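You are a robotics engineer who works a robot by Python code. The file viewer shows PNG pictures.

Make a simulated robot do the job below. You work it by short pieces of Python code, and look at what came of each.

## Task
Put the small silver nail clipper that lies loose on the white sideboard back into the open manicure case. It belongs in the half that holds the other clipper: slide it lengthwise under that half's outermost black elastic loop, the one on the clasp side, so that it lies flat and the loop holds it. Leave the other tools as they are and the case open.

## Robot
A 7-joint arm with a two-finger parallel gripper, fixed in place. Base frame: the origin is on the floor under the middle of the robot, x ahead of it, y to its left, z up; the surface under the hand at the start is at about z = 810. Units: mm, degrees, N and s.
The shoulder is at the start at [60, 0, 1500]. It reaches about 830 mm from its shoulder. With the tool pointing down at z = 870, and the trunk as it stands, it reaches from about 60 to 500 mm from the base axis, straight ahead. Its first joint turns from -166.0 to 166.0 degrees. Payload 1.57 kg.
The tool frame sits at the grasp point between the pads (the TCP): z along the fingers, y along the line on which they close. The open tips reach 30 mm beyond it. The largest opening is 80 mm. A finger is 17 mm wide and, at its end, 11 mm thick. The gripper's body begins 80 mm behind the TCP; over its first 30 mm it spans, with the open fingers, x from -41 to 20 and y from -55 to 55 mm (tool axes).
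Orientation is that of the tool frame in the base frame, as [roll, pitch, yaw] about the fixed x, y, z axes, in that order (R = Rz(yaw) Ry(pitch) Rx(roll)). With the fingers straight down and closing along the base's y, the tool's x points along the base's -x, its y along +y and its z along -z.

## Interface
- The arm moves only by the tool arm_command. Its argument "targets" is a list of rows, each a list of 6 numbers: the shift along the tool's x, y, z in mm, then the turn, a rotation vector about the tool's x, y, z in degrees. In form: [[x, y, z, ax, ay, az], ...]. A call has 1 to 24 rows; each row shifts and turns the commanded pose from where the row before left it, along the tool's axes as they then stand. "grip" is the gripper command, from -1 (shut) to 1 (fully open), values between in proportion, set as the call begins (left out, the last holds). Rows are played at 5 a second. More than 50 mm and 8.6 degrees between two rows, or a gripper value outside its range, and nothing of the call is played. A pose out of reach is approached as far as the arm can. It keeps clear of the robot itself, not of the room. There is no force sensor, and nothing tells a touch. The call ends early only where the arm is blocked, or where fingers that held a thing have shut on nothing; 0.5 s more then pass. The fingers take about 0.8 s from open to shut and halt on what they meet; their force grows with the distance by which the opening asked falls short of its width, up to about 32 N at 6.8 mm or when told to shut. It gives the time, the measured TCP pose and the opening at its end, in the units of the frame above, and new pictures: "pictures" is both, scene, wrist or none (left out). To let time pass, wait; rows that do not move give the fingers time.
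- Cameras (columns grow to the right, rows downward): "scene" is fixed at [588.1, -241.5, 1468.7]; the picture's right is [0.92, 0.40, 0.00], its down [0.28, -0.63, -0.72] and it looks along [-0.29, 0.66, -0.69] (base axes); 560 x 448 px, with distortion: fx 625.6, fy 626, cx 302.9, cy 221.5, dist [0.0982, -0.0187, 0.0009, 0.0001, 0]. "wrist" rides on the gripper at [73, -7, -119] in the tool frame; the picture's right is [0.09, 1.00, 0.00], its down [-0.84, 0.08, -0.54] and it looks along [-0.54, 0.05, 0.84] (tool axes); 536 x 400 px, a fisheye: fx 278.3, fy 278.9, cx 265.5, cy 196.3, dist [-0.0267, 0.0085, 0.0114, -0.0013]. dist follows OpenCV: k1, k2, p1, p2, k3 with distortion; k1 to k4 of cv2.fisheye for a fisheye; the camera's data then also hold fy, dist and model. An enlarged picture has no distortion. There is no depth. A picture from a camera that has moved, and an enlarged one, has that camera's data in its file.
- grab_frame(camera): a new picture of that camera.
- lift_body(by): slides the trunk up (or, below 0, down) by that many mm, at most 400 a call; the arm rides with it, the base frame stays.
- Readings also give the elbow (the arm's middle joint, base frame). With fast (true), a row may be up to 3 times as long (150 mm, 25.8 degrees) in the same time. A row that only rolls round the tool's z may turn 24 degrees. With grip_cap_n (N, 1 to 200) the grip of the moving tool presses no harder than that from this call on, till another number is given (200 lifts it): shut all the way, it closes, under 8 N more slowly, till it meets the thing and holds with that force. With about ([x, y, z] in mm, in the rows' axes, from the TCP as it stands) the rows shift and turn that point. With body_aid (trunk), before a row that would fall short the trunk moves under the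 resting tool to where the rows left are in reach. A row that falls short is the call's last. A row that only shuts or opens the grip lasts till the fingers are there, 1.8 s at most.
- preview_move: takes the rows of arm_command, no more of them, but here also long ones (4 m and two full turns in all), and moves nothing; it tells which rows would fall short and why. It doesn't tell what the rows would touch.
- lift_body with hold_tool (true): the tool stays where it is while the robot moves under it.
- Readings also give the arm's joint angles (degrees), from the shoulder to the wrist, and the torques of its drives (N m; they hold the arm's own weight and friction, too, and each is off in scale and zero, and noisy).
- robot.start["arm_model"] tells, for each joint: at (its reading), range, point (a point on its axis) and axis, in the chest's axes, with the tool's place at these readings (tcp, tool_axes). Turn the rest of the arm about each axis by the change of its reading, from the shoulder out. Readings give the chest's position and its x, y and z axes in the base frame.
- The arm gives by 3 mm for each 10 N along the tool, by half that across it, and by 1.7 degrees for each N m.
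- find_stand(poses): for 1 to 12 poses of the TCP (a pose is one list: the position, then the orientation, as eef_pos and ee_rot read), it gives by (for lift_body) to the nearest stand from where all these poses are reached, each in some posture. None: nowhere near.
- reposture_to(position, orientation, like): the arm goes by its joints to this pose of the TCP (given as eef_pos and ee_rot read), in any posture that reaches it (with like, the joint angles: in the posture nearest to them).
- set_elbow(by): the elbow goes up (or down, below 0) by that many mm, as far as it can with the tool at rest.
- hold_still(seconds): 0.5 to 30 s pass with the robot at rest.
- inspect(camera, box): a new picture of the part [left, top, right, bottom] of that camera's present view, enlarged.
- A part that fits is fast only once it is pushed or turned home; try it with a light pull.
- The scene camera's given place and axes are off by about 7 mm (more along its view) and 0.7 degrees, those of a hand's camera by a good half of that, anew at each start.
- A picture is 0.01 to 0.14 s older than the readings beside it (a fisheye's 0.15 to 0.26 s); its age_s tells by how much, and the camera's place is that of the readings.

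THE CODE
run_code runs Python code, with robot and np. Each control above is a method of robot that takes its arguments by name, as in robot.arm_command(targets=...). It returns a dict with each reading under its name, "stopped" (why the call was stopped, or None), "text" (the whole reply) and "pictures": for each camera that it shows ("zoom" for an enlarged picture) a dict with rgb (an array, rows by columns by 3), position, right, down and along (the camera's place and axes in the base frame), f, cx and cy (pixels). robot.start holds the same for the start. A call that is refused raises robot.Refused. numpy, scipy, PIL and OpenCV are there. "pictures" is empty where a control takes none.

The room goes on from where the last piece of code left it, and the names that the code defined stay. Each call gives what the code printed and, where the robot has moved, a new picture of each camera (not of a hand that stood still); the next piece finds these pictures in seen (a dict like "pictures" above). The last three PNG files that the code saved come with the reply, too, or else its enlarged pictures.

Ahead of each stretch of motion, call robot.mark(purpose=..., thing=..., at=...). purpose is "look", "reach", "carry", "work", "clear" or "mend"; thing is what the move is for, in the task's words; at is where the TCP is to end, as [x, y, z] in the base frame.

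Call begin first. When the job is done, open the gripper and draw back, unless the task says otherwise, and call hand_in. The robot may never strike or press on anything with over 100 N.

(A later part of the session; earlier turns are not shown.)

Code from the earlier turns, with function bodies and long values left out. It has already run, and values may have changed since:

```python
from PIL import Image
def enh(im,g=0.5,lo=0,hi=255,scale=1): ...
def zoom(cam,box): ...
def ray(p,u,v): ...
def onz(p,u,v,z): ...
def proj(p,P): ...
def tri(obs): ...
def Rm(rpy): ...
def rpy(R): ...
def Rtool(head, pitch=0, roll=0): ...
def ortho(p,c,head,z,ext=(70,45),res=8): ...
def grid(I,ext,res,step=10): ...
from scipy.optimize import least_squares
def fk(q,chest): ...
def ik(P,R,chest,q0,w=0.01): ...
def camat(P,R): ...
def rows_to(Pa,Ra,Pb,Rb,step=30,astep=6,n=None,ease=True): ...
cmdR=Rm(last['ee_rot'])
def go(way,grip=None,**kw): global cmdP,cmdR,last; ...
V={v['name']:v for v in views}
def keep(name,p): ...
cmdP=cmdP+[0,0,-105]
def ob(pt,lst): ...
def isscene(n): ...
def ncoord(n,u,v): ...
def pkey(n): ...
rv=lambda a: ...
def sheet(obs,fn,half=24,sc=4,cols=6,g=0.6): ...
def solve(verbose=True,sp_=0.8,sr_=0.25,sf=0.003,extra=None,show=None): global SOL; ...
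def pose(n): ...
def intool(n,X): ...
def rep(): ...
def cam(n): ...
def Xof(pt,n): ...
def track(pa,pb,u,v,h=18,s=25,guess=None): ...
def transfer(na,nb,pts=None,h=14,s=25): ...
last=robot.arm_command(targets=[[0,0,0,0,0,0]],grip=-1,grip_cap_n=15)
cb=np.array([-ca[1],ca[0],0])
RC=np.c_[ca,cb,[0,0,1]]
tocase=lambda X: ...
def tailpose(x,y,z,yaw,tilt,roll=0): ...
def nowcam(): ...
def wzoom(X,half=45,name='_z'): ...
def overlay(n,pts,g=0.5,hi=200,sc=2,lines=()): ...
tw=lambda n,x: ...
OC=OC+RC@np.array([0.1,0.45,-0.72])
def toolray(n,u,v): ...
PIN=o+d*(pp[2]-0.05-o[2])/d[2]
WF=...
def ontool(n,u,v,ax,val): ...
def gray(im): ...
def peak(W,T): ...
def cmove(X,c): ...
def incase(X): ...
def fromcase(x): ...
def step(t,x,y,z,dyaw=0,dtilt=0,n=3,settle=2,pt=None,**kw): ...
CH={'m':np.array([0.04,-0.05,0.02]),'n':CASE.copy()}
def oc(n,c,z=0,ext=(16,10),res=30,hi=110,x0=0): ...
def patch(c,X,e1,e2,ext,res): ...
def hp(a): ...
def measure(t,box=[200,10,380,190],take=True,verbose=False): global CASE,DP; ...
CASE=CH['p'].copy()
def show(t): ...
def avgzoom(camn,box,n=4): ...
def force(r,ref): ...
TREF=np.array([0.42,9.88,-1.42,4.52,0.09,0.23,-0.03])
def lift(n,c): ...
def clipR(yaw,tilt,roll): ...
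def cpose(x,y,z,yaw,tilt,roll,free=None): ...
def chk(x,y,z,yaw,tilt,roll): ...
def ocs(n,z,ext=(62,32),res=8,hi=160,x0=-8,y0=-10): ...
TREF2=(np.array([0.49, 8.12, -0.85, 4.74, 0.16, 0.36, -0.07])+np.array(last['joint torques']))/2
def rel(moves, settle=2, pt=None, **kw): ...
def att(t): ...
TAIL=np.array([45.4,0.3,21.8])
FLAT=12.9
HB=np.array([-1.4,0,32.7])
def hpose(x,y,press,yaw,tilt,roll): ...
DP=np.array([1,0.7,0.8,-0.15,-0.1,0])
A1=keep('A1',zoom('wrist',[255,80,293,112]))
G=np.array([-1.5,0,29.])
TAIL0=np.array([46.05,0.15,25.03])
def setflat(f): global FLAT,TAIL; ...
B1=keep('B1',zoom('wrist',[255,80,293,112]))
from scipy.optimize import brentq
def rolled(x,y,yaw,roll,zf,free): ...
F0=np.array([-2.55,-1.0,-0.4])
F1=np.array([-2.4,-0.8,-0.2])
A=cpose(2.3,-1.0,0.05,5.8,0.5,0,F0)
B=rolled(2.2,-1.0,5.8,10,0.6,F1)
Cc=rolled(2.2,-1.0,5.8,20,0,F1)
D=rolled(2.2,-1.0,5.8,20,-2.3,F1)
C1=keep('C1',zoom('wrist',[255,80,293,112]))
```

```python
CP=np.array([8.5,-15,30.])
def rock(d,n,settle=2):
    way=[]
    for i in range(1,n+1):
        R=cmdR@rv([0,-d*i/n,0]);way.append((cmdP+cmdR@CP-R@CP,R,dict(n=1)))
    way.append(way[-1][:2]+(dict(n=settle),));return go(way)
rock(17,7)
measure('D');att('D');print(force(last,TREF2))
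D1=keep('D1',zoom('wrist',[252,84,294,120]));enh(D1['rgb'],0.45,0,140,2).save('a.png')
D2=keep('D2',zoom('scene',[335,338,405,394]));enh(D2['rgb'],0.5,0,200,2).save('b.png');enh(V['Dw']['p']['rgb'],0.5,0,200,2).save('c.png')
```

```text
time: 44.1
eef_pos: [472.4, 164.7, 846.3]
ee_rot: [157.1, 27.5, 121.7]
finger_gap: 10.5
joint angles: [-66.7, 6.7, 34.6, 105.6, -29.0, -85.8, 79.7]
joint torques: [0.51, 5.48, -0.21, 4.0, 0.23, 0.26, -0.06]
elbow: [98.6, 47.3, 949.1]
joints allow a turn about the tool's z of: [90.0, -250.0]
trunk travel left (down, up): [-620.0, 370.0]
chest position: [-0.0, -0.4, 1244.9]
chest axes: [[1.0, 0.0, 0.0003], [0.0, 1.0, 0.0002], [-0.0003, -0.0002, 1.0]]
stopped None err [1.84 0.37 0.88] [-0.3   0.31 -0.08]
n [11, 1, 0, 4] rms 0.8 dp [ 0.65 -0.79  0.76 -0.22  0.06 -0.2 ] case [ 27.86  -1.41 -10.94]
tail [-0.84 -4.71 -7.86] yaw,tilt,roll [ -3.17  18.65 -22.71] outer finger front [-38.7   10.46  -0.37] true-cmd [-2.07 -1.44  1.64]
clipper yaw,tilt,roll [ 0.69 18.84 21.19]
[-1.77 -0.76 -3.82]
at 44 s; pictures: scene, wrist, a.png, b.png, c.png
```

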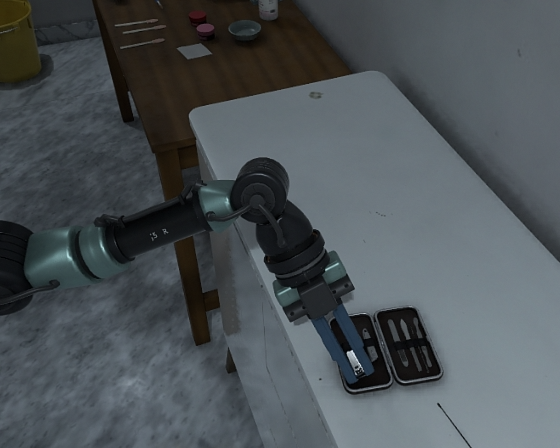

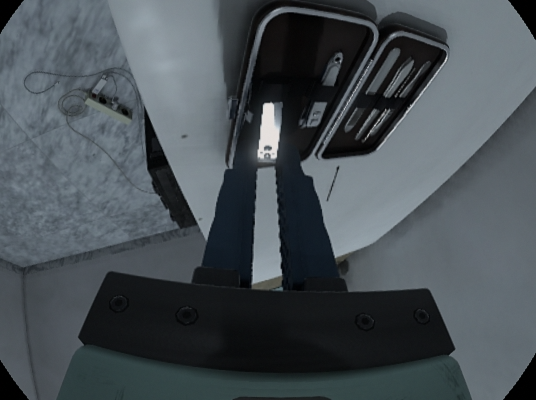

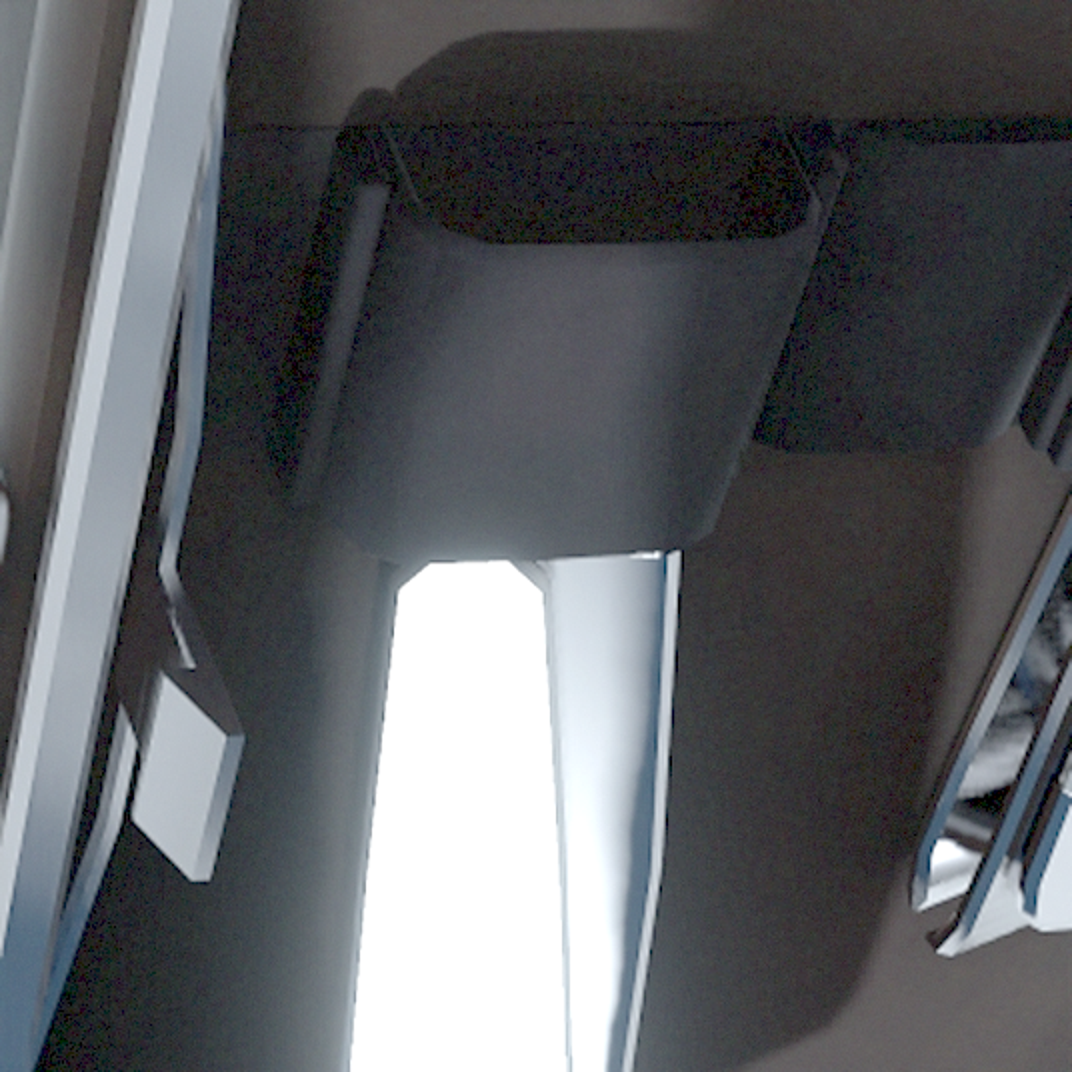

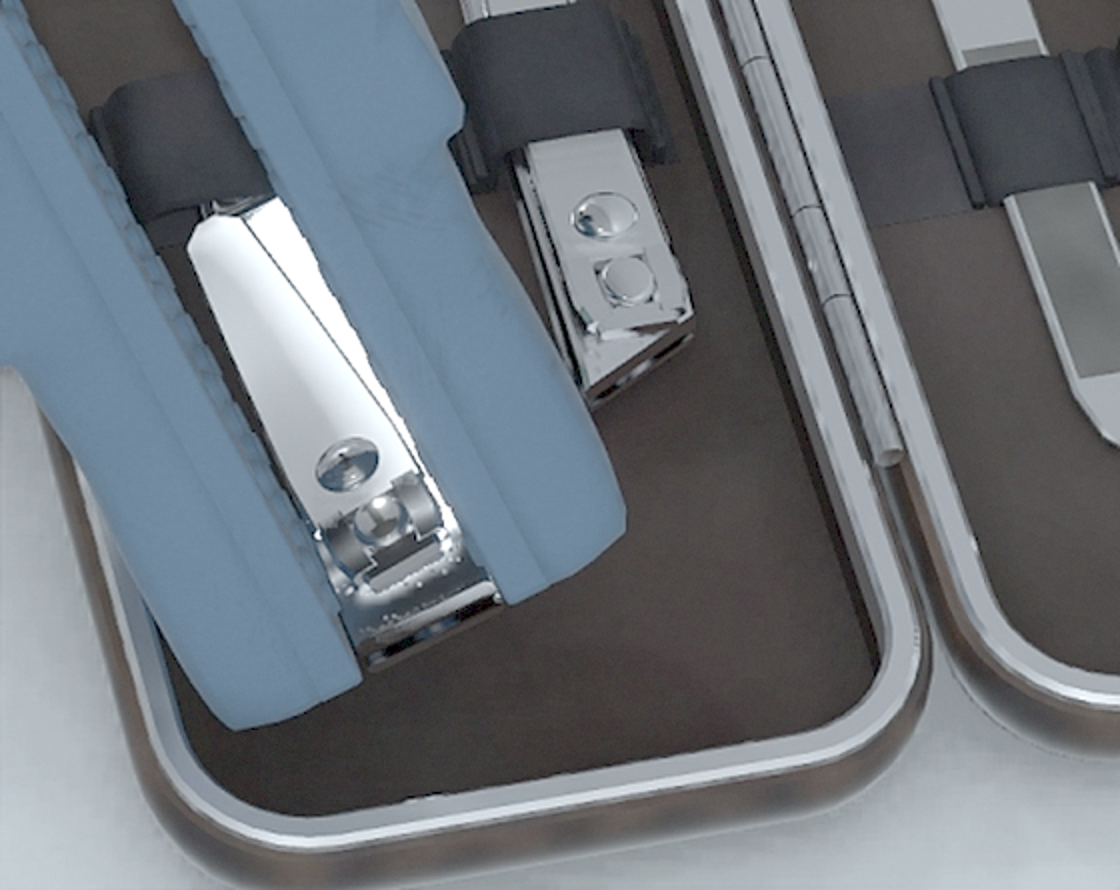

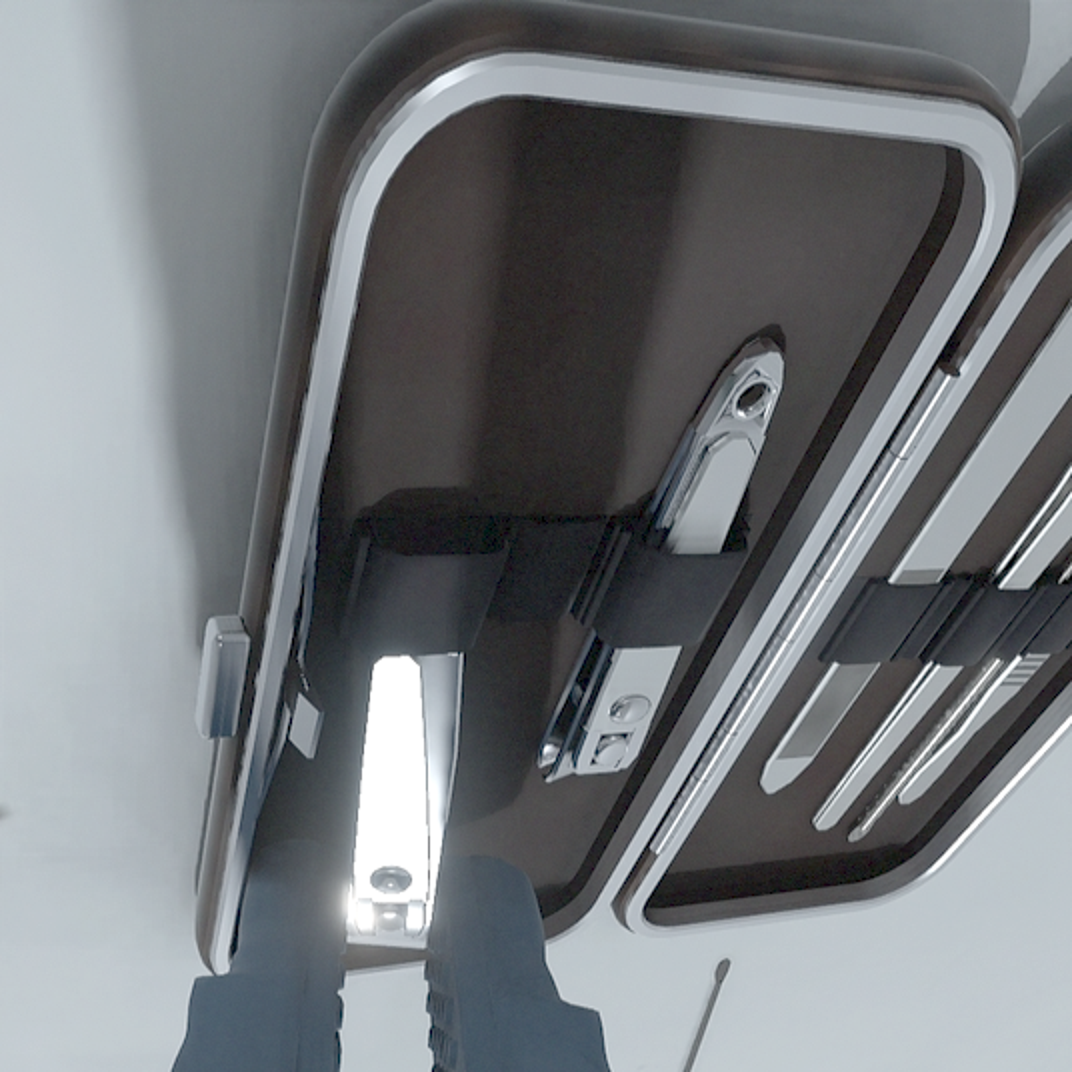

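```python
D3=keep('D3',zoom('scene',[340,335,375,363]));D4=keep('D4',zoom('wrist',[240,125,295,175]));D5=keep('D5',zoom('scene',[347,362,377,386]))
ims=[]
for t,a,b in(('C','C1','Cz'),('D','D1','D3')):
    ims.append(np.hstack([oc(n,CH[t],z=4.5,ext=(7,7),res=38,hi=hi,x0=-6) for n,hi in((a,200),(b,255))]))
    for n in(a,b):
        d=incase(cam(n)['position'])-[-6,0,4];print(n,d/d[2])
Image.fromarray(np.vstack(ims)).save('a.png')
ims=[]
for t,a,b in(('C','Cw','Cs'),('D','D4','D5')):
    ims.append(np.hstack([oc(n,CH[t],z=12,ext=(12,12),res=22,hi=hi,x0=-42) for n,hi in((a,255),(b,255))]))
    for n in(a,b):
        d=incase(cam(n)['position'])-[-42,0,12];print(n,d/d[2])
Image.fromarray(np.vstack(ims)).save('b.png')
Image.fromarray(overlay('D5',['T+b','T-b',tw('D5',PIN)])).save('c.png')
```

```text
C1 [0.42 0.48 1.  ]
Cz [-0.65  0.22  1.  ]
D1 [0.94 0.57 1.  ]
D3 [-0.65  0.22  1.  ]
Cw [0.76 0.52 1.  ]
Cs [-0.6   0.22  1.  ]
D4 [1.46 0.63 1.  ]
D5 [-0.6   0.22  1.  ]
at 44 s; pictures: a.png, b.png, c.png
```

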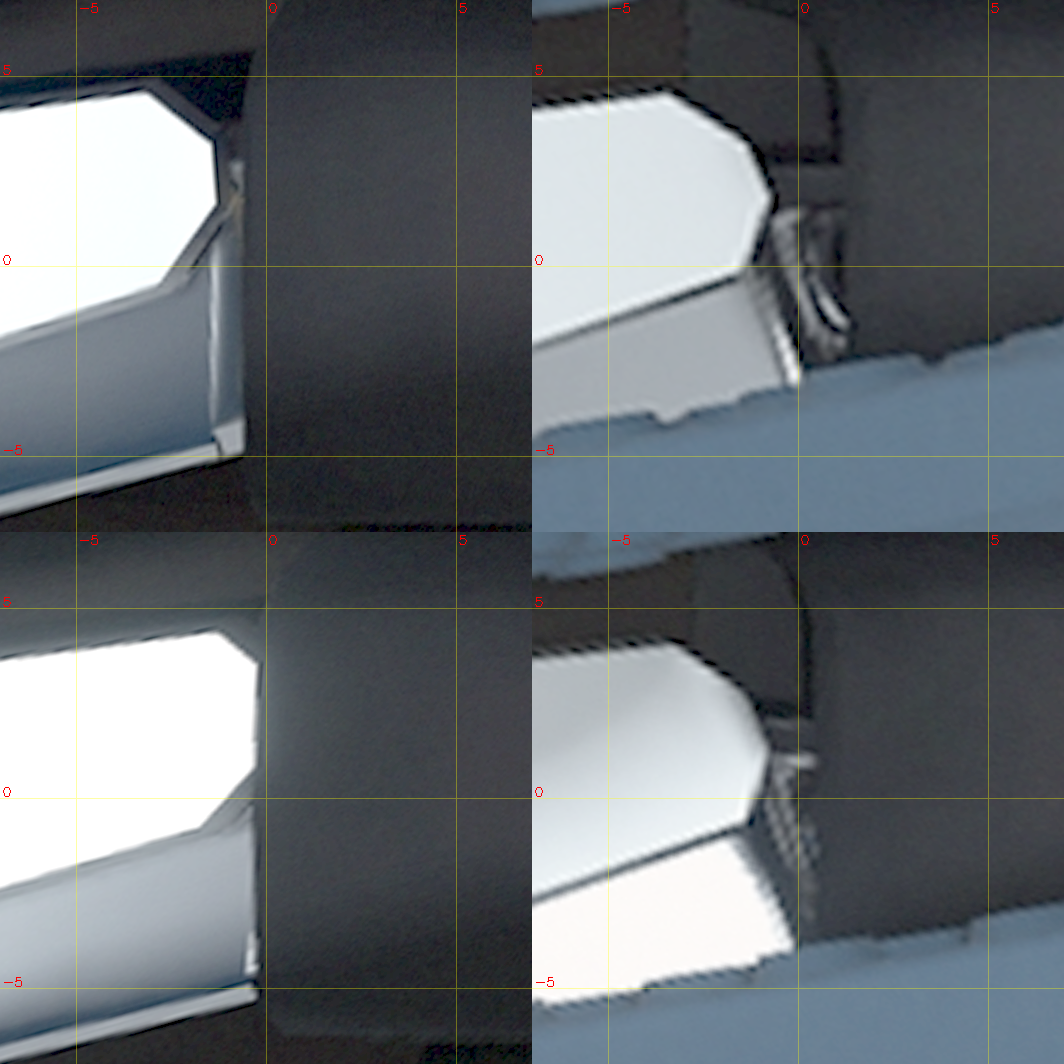

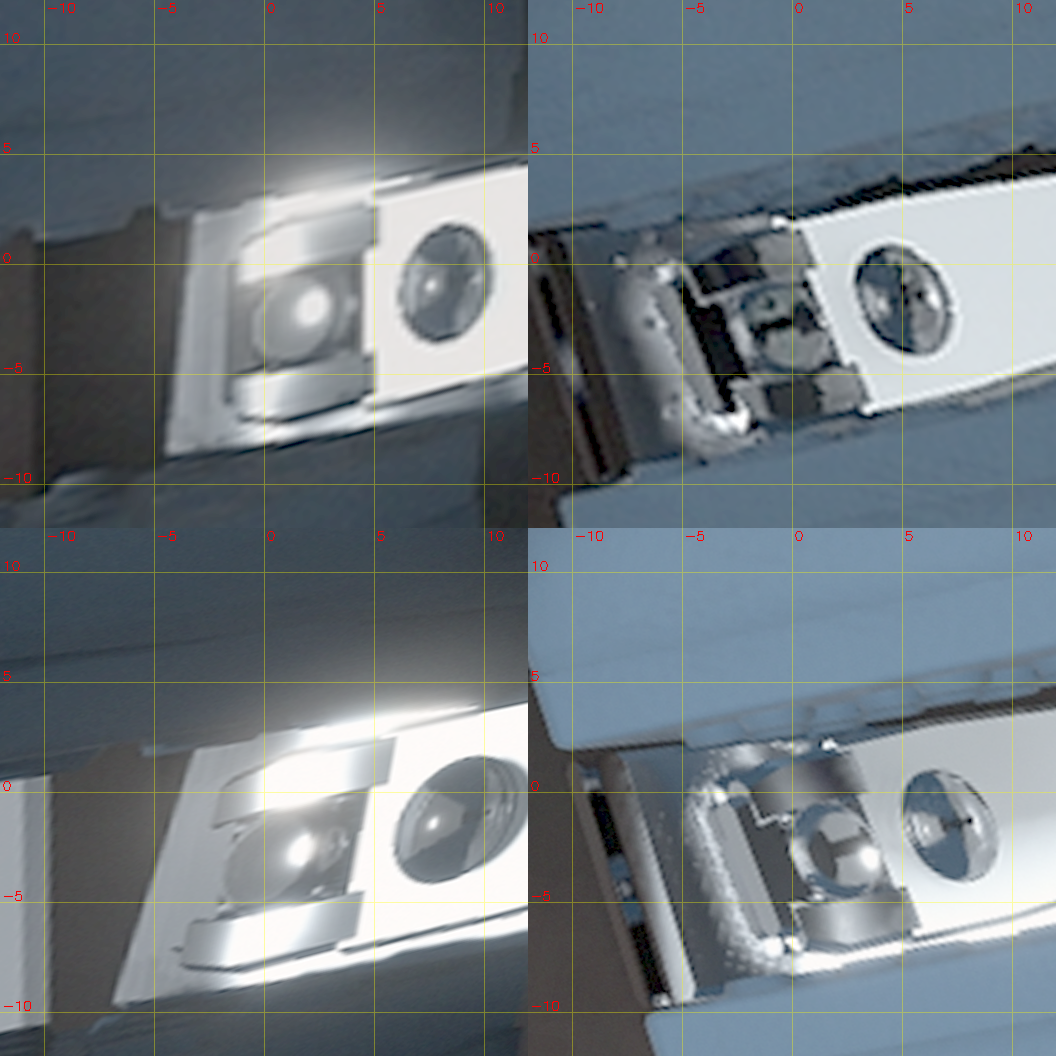

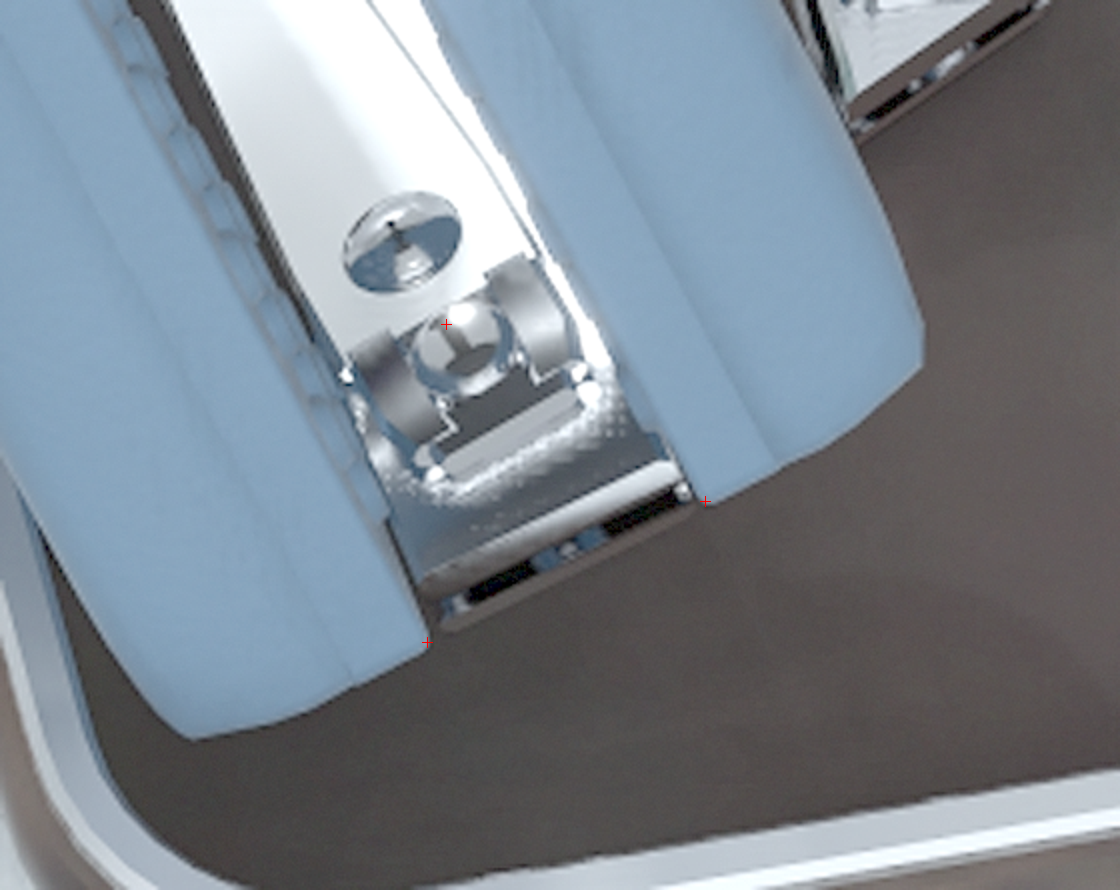

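```python
def rock(d,yaw,n,settle=2,dz=0):
    way=[]
    for i in range(1,n+1):
        R=rv([0,0,yaw*i/n])@cmdR@rv([0,-d*i/n,0]);way.append((cmdP+cmdR@CP-R@CP+[0,0,dz*i/n],R,dict(n=1)))
    way.append(way[-1][:2]+(dict(n=settle),));return go(way)
rock(15,2.5,6)
measure('E');att('E')
E1=keep('E1',zoom('wrist',[250,92,296,130]));E3=keep('E3',zoom('scene',[340,335,375,363]))
def pair(t,a,b,z=4.5,x0=-6,ext=(7,7),res=38):
    for n in(a,b):
        d=incase(cam(n)['position'])-[x0,0,z];print(n,d/d[2])
    return np.hstack([oc(n,CH[t],z=z,ext=ext,res=res,hi=hi,x0=x0) for n,hi in((a,200),(b,255))])
Image.fromarray(pair('E','E1','E3')).save('a.png')
enh(E1['rgb'],0.45,0,140,2).save('b.png');E2=keep('E2',zoom('scene',[335,338,405,394]));enh(E2['rgb'],0.5,0,200,2).save('c.png')
```

```text
time: 45.8
eef_pos: [467.7, 169.3, 843.3]
ee_rot: [152.8, 41.3, 116.2]
finger_gap: 10.5
joint angles: [-70.8, 5.5, 29.6, 99.5, -46.2, -83.0, 91.0]
joint torques: [-0.22, 5.99, -0.5, 4.01, 0.3, 0.22, -0.08]
elbow: [89.4, 46.3, 949.4]
joints allow a turn about the tool's z of: [80.0, -260.0]
trunk travel left (down, up): [-620.0, 370.0]
chest position: [0.2, -0.4, 1244.9]
chest axes: [[1.0, 0.0, 0.0001], [0.0, 1.0, 0.0002], [-0.0001, -0.0002, 1.0]]
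stopped None err [ 2.13 -1.    0.67] [-0.03  0.04  0.13]
n [8, 1, 0, 4] rms 0.6 dp [ 1.43 -0.35  0.87  0.36  0.27  0.36] case [ 28.03  -0.75 -10.56]
tail [ -5.51  -7.83 -15.96] yaw,tilt,roll [ -8.52  31.85 -27.1 ] outer finger front [-39.86   9.6   -0.57] true-cmd [-3.48 -1.52  1.53]
clipper yaw,tilt,roll [-3.42 32.28 24.05]
E1 [1.81 0.82 1.  ]
E3 [-0.65  0.22  1.  ]
at 46 s; pictures: scene, wrist, a.png, b.png, c.png
```

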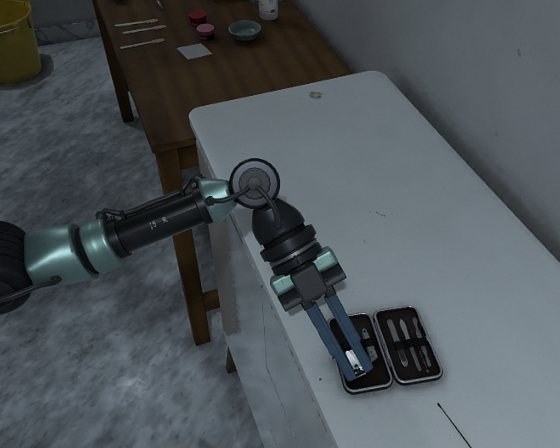

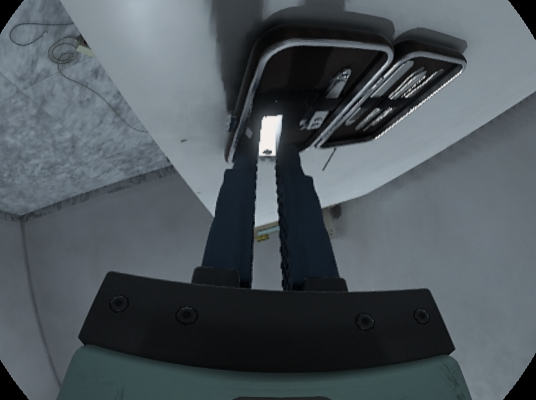

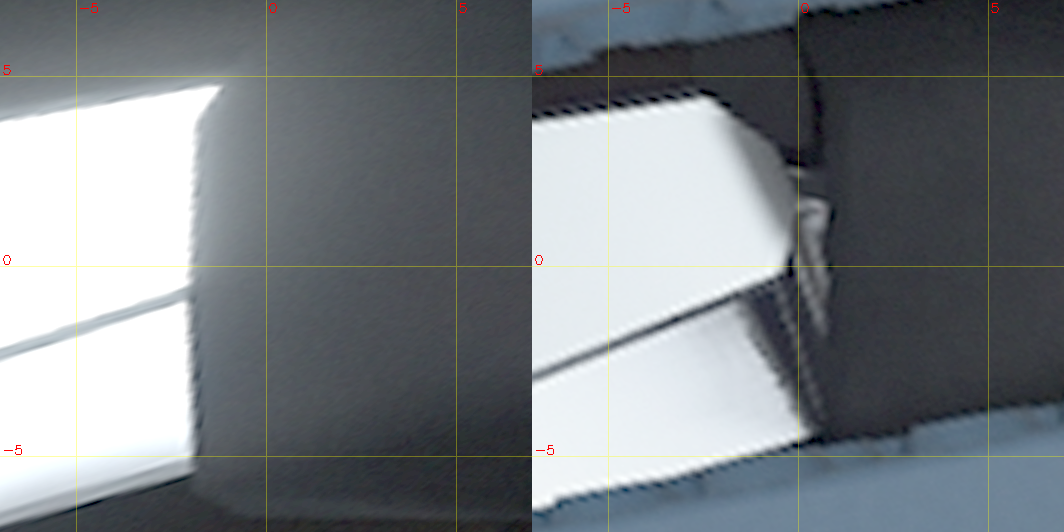

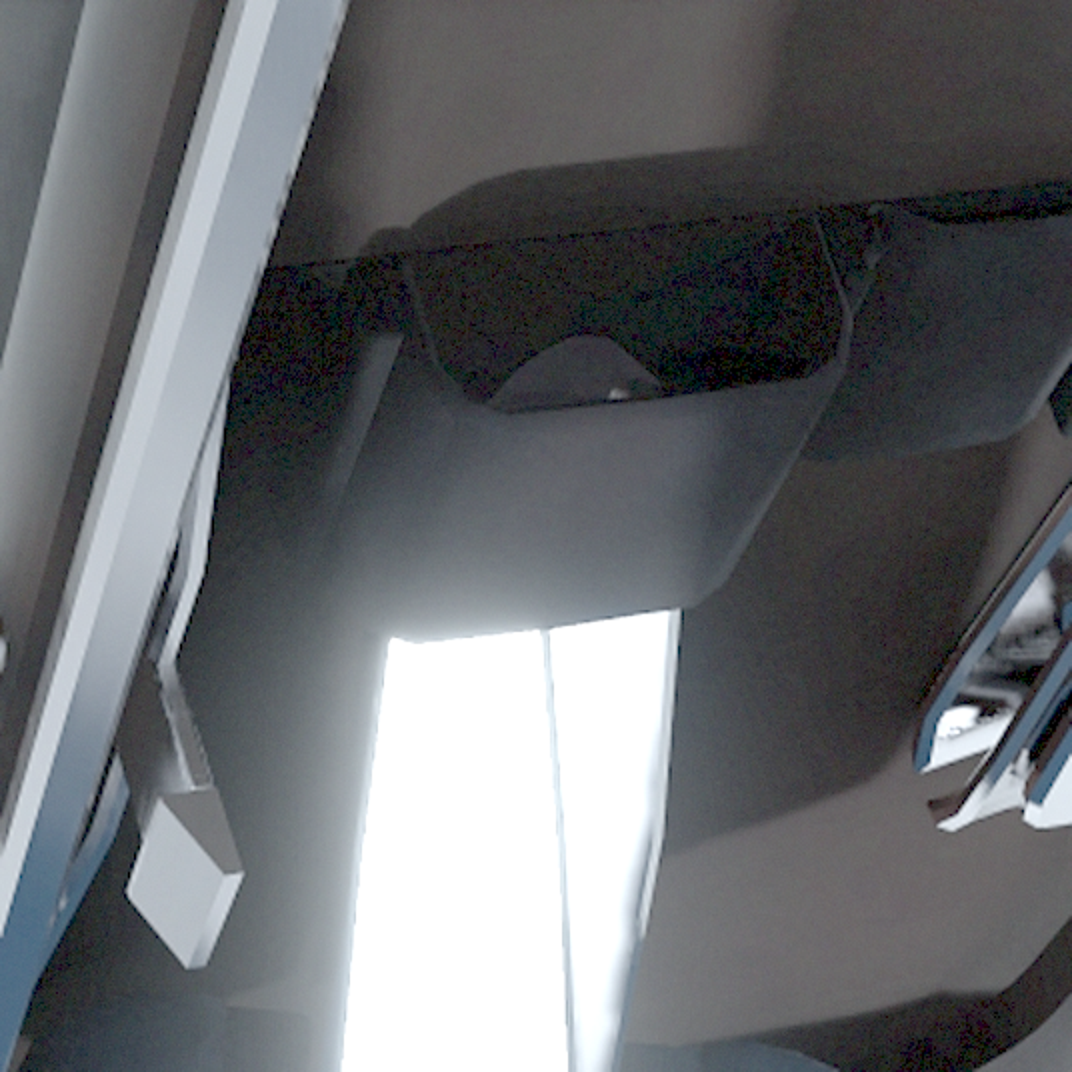

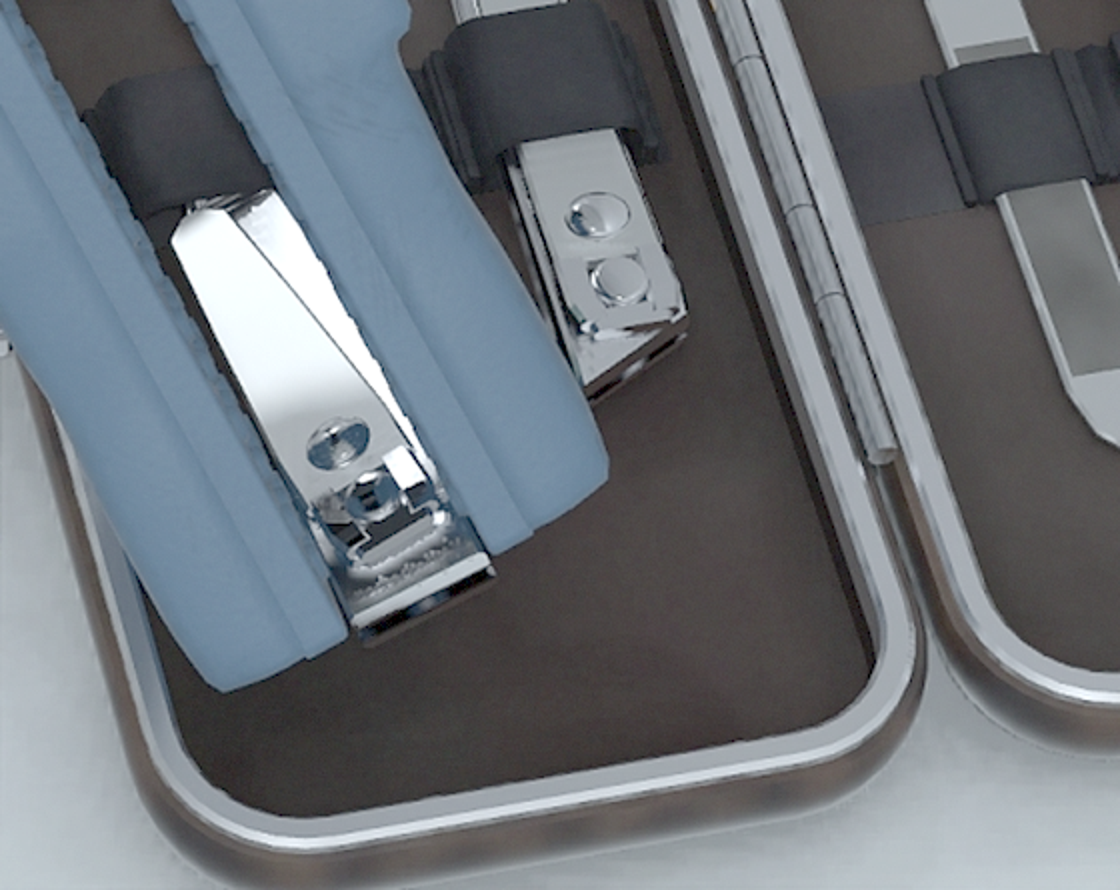

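```python
def rockh(d,yaw,n,dz=0,settle=2):
    way=[(cmdP+[0,0,dz],cmdR,dict(n=2))] if dz else [];ax=rv([0,0,CASE[2]])@cb
    for i in range(1,n+1):
        R=rv([0,0,yaw*i/n])@rv(ax*d*i/n)@cmdR;way.append((cmdP+cmdR@CP-R@CP+[0,0,dz],R,dict(n=1)))
    P,R=way[-1][:2];print('low points',[round(float((P+R@np.array(v))[2]-SOL['zt']),1) for v in([80,-22,-110],[95,-22,-134],[20,-55,-80])])
    way.append(way[-1][:2]+(dict(n=settle),));return go(way)
rockh(6.5,-0.7,3,dz=-3.5)
measure('F');att('F')
F1_=keep('F1',zoom('wrist',[250,98,296,136]));F3=keep('F3',zoom('scene',[340,335,375,363]))
Image.fromarray(pair('F','F1','F3')).save('a.png')
enh(F1_['rgb'],0.45,0,140,2).save('b.png');F2=keep('F2',zoom('scene',[335,338,405,394]));enh(F2['rgb'],0.5,0,200,2).save('c.png')
```

```text
low points [25.3, 28.3, 41.4]
time: 47.3
eef_pos: [465.2, 172.5, 840.8]
ee_rot: [150.6, 48.0, 113.9]
finger_gap: 10.5
joint angles: [-72.0, 6.0, 27.6, 94.6, -54.4, -82.3, 95.7]
joint torques: [-0.52, 4.36, -0.71, 1.39, 1.13, -0.25, -0.02]
elbow: [91.6, 51.0, 949.3]
joints allow a turn about the tool's z of: [70.0, -260.0]
trunk travel left (down, up): [-620.0, 370.0]
chest position: [-0.3, -0.6, 1245.0]
chest axes: [[1.0, 0.0, 0.0007], [0.0, 1.0, 0.0004], [-0.0007, -0.0004, 1.0]]
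stopped None err [ 1.37 -0.67  3.64] [-0.33 -0.4   0.31]
n [5, 1, 0, 4] rms 0.51 dp [ 2.31 -1.72 -0.17  0.78  0.03  0.81] case [ 29.02  -1.21 -11.03]
tail [ -9.67  -8.18 -21.11] yaw,tilt,roll [-10.28  38.27 -29.84] outer finger front [-42.06   9.43  -2.11] true-cmd [-4.3  -0.86  3.47]
clipper yaw,tilt,roll [-4.23 38.86 25.69]
F1 [2.77 1.24 1.  ]
F3 [-0.65  0.21  1.  ]
at 47 s; pictures: scene, wrist, a.png, b.png, c.png
```

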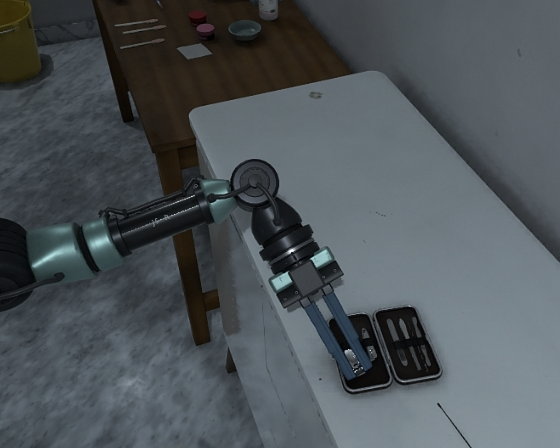

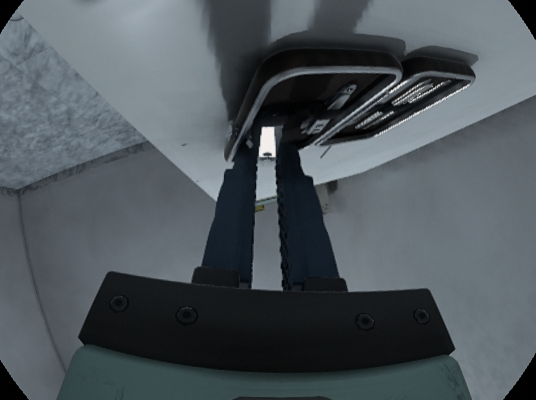

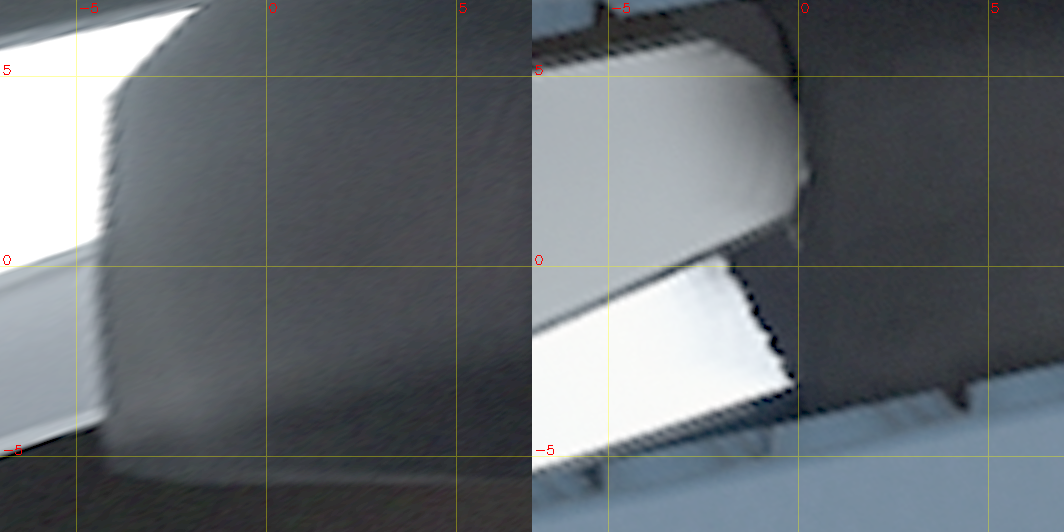

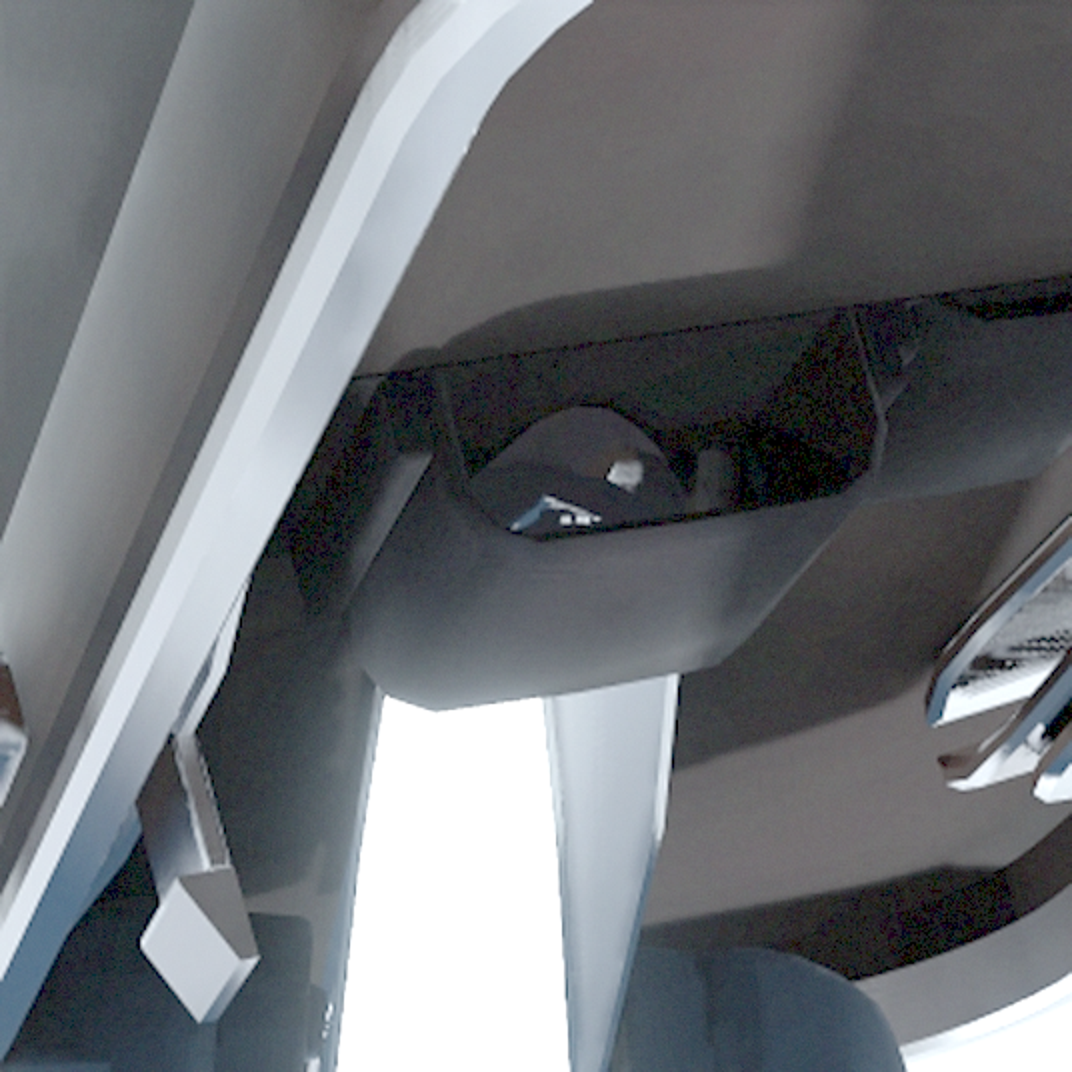

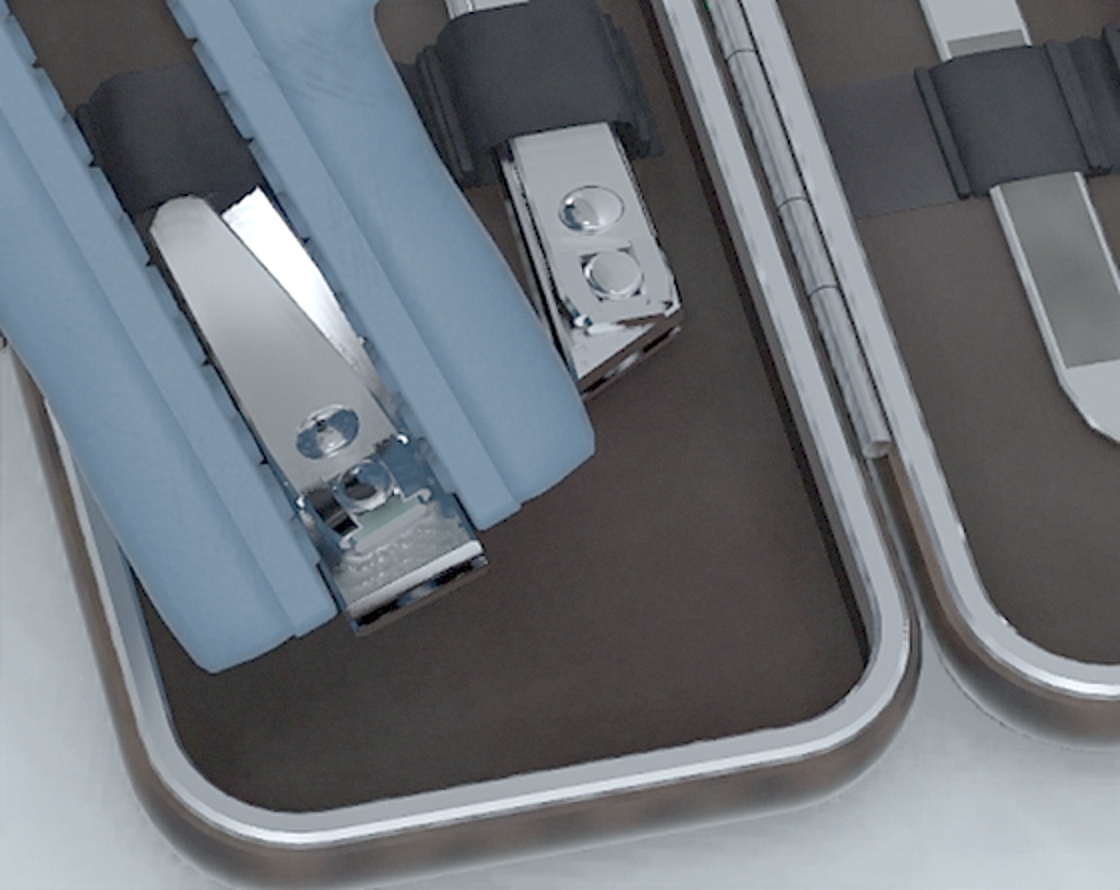

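```python
Image.fromarray(overlay('Fw',[cmove(X,CASE) if c else X for X,_,c in WF]+[fromcase(x) for x in[(6.1,7.8,0),(6.1,-8,0),(6.1,7.8,2.2),(6.1,-8,2.2)]])).save('a.png')
Image.fromarray(overlay('F2',['T+b','T-b'])).save('b.png')
F5=keep('F5',zoom('scene',[345,345,360,357]))
Image.fromarray(np.vstack([np.hstack([np.array(enh(V[n]['p']['rgb'][y:y+200,x:x+220],g,0,hi,2.5)) for g,hi in((0.5,120),(1,255))]) for n,x,y in(('E3',60,130),('F3',60,130))])).save('c.png')
```

```text
at 47 s; pictures: a.png, b.png, c.png
```

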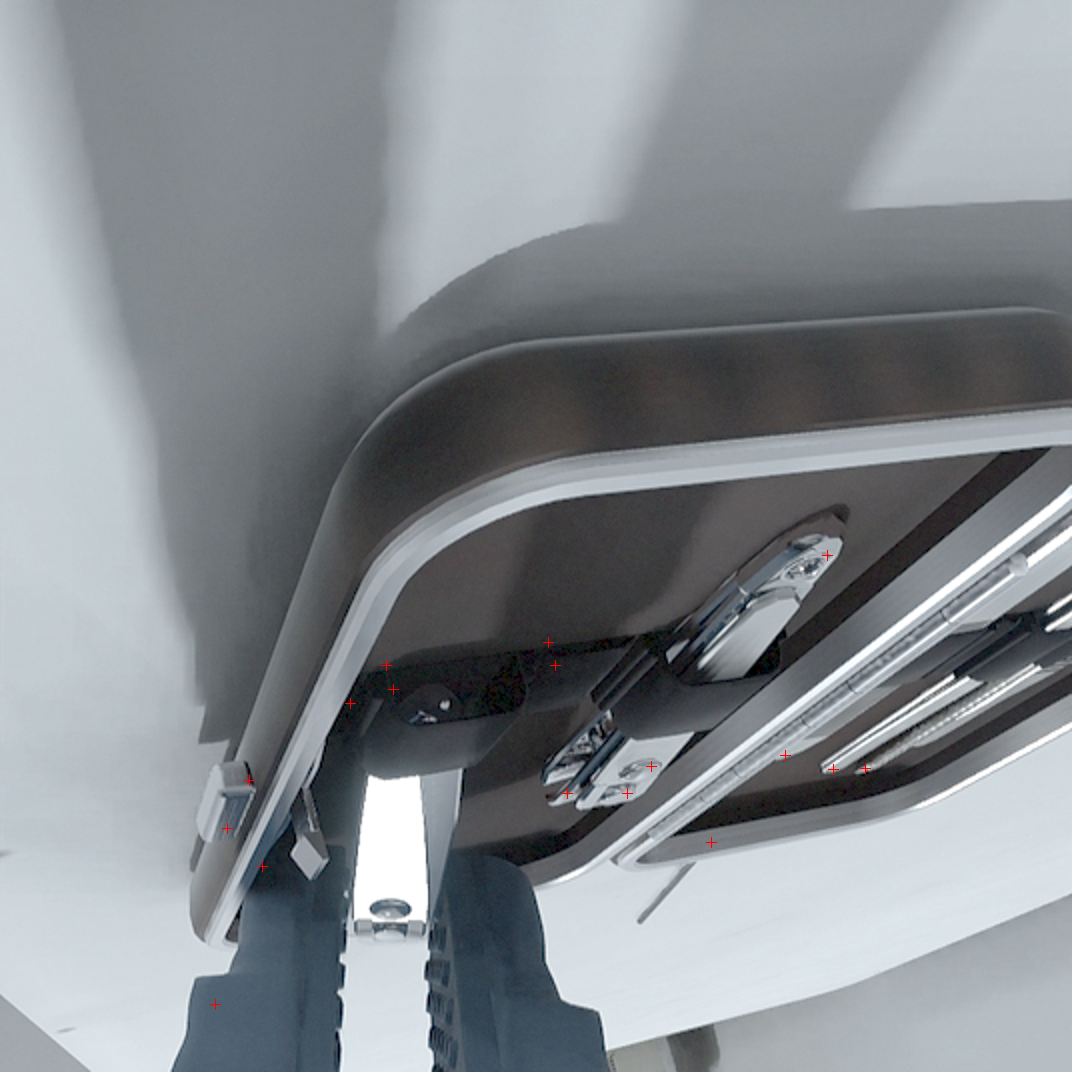

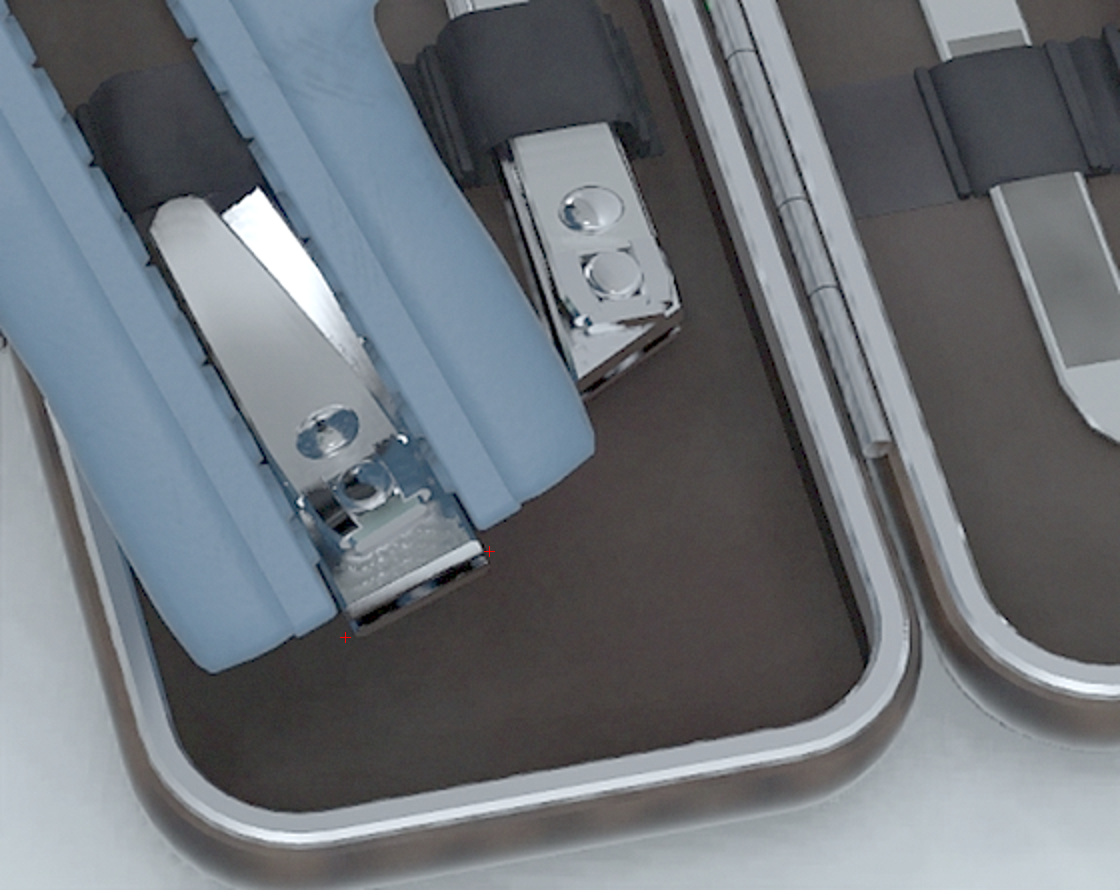

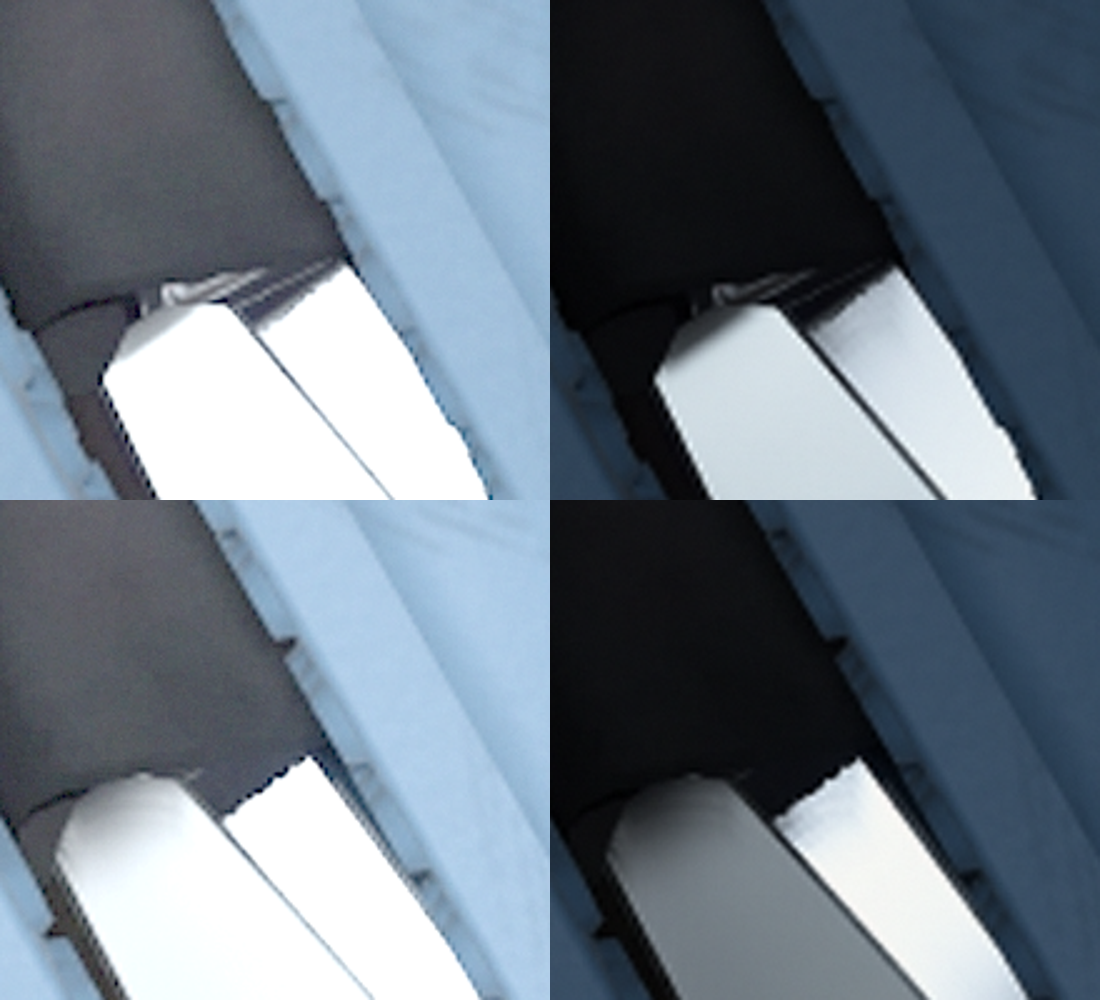

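```python
def manual(t,oo):
    global DP
    k=pkey(t+'w')
    def res(x):
        SOL['dp'][k]=x
        e=np.concatenate([proj(cam(n),Xof(X,n) if isinstance(X,str) else X)-(np.array([u,v])-.5)/2 for n,X,u,v in oo])/0.7
        return np.r_[e/(1+(e/2)**2)**0.3,x[:3]/2,x[3:]/0.4]
    s=least_squares(res,np.zeros(6));res(s.x);DP=s.x.copy();P,R=pose(t+'w')
    print(t,'res',s.fun[:-6].round(1),'dp',DP,'\nfinger',incase(P+R@[8.3,-16.3,30]),'true-cmd',RC.T@(P-V[t+'w']['cmdP']))
cm=lambda k:cmove(SOL['X'][k],CASE)
manual('F',[('F2','T+b',481,531),('F2','T-b',337,617),('Fw',cm('ohole'),805,568),('Fw',cm('obump'),640,770),('Fw',cm('opin'),616,796),('F1',fromcase([6.1,-6.8,0]),850,309),('F1',fromcase([6.1,6.8,0]),432,368)])
Image.fromarray(np.vstack([pair('F','F1','F3'),np.pad(pair('F','Fw','F2',z=12,x0=-38,ext=(12,12),res=22),((0,0),(0,8),(0,0)))])).save('a.png')
Image.fromarray(overlay('Fx',['spot'])).save('b.png')
X,e=tri([(cam('Fw'),390/2,909/2),(cam('F2'),328/2,432/2)]);print('bump',incase(X),e,intool('F1',X))
print(incase(onz(cam('F1'),585/2,406/2,OC[2]+0.6)))
```

```text
F res [ 0.7 -0.6  0.3 -2.   1.8 -2.   1.2  0.7  1.9  0.8  4.1 -1.  -0.8  1.3] dp [ 1.5   0.06  0.1   0.62  0.29 -0.05] 
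finger [-40.1    9.58  -1.85] true-cmd [-2.48 -1.57  3.74]
F1 [2.79 1.16 1.  ]
F3 [-0.65  0.21  1.  ]
Fw [4.39 1.42 1.  ]
F2 [-0.61  0.22  1.  ]
bump [-32.8   -1.42  11.71] [0.05, 0.05] [ 4.59 -0.24 20.7 ]
[3.52 1.43 0.6 ]
at 47 s; pictures: a.png, b.png
```

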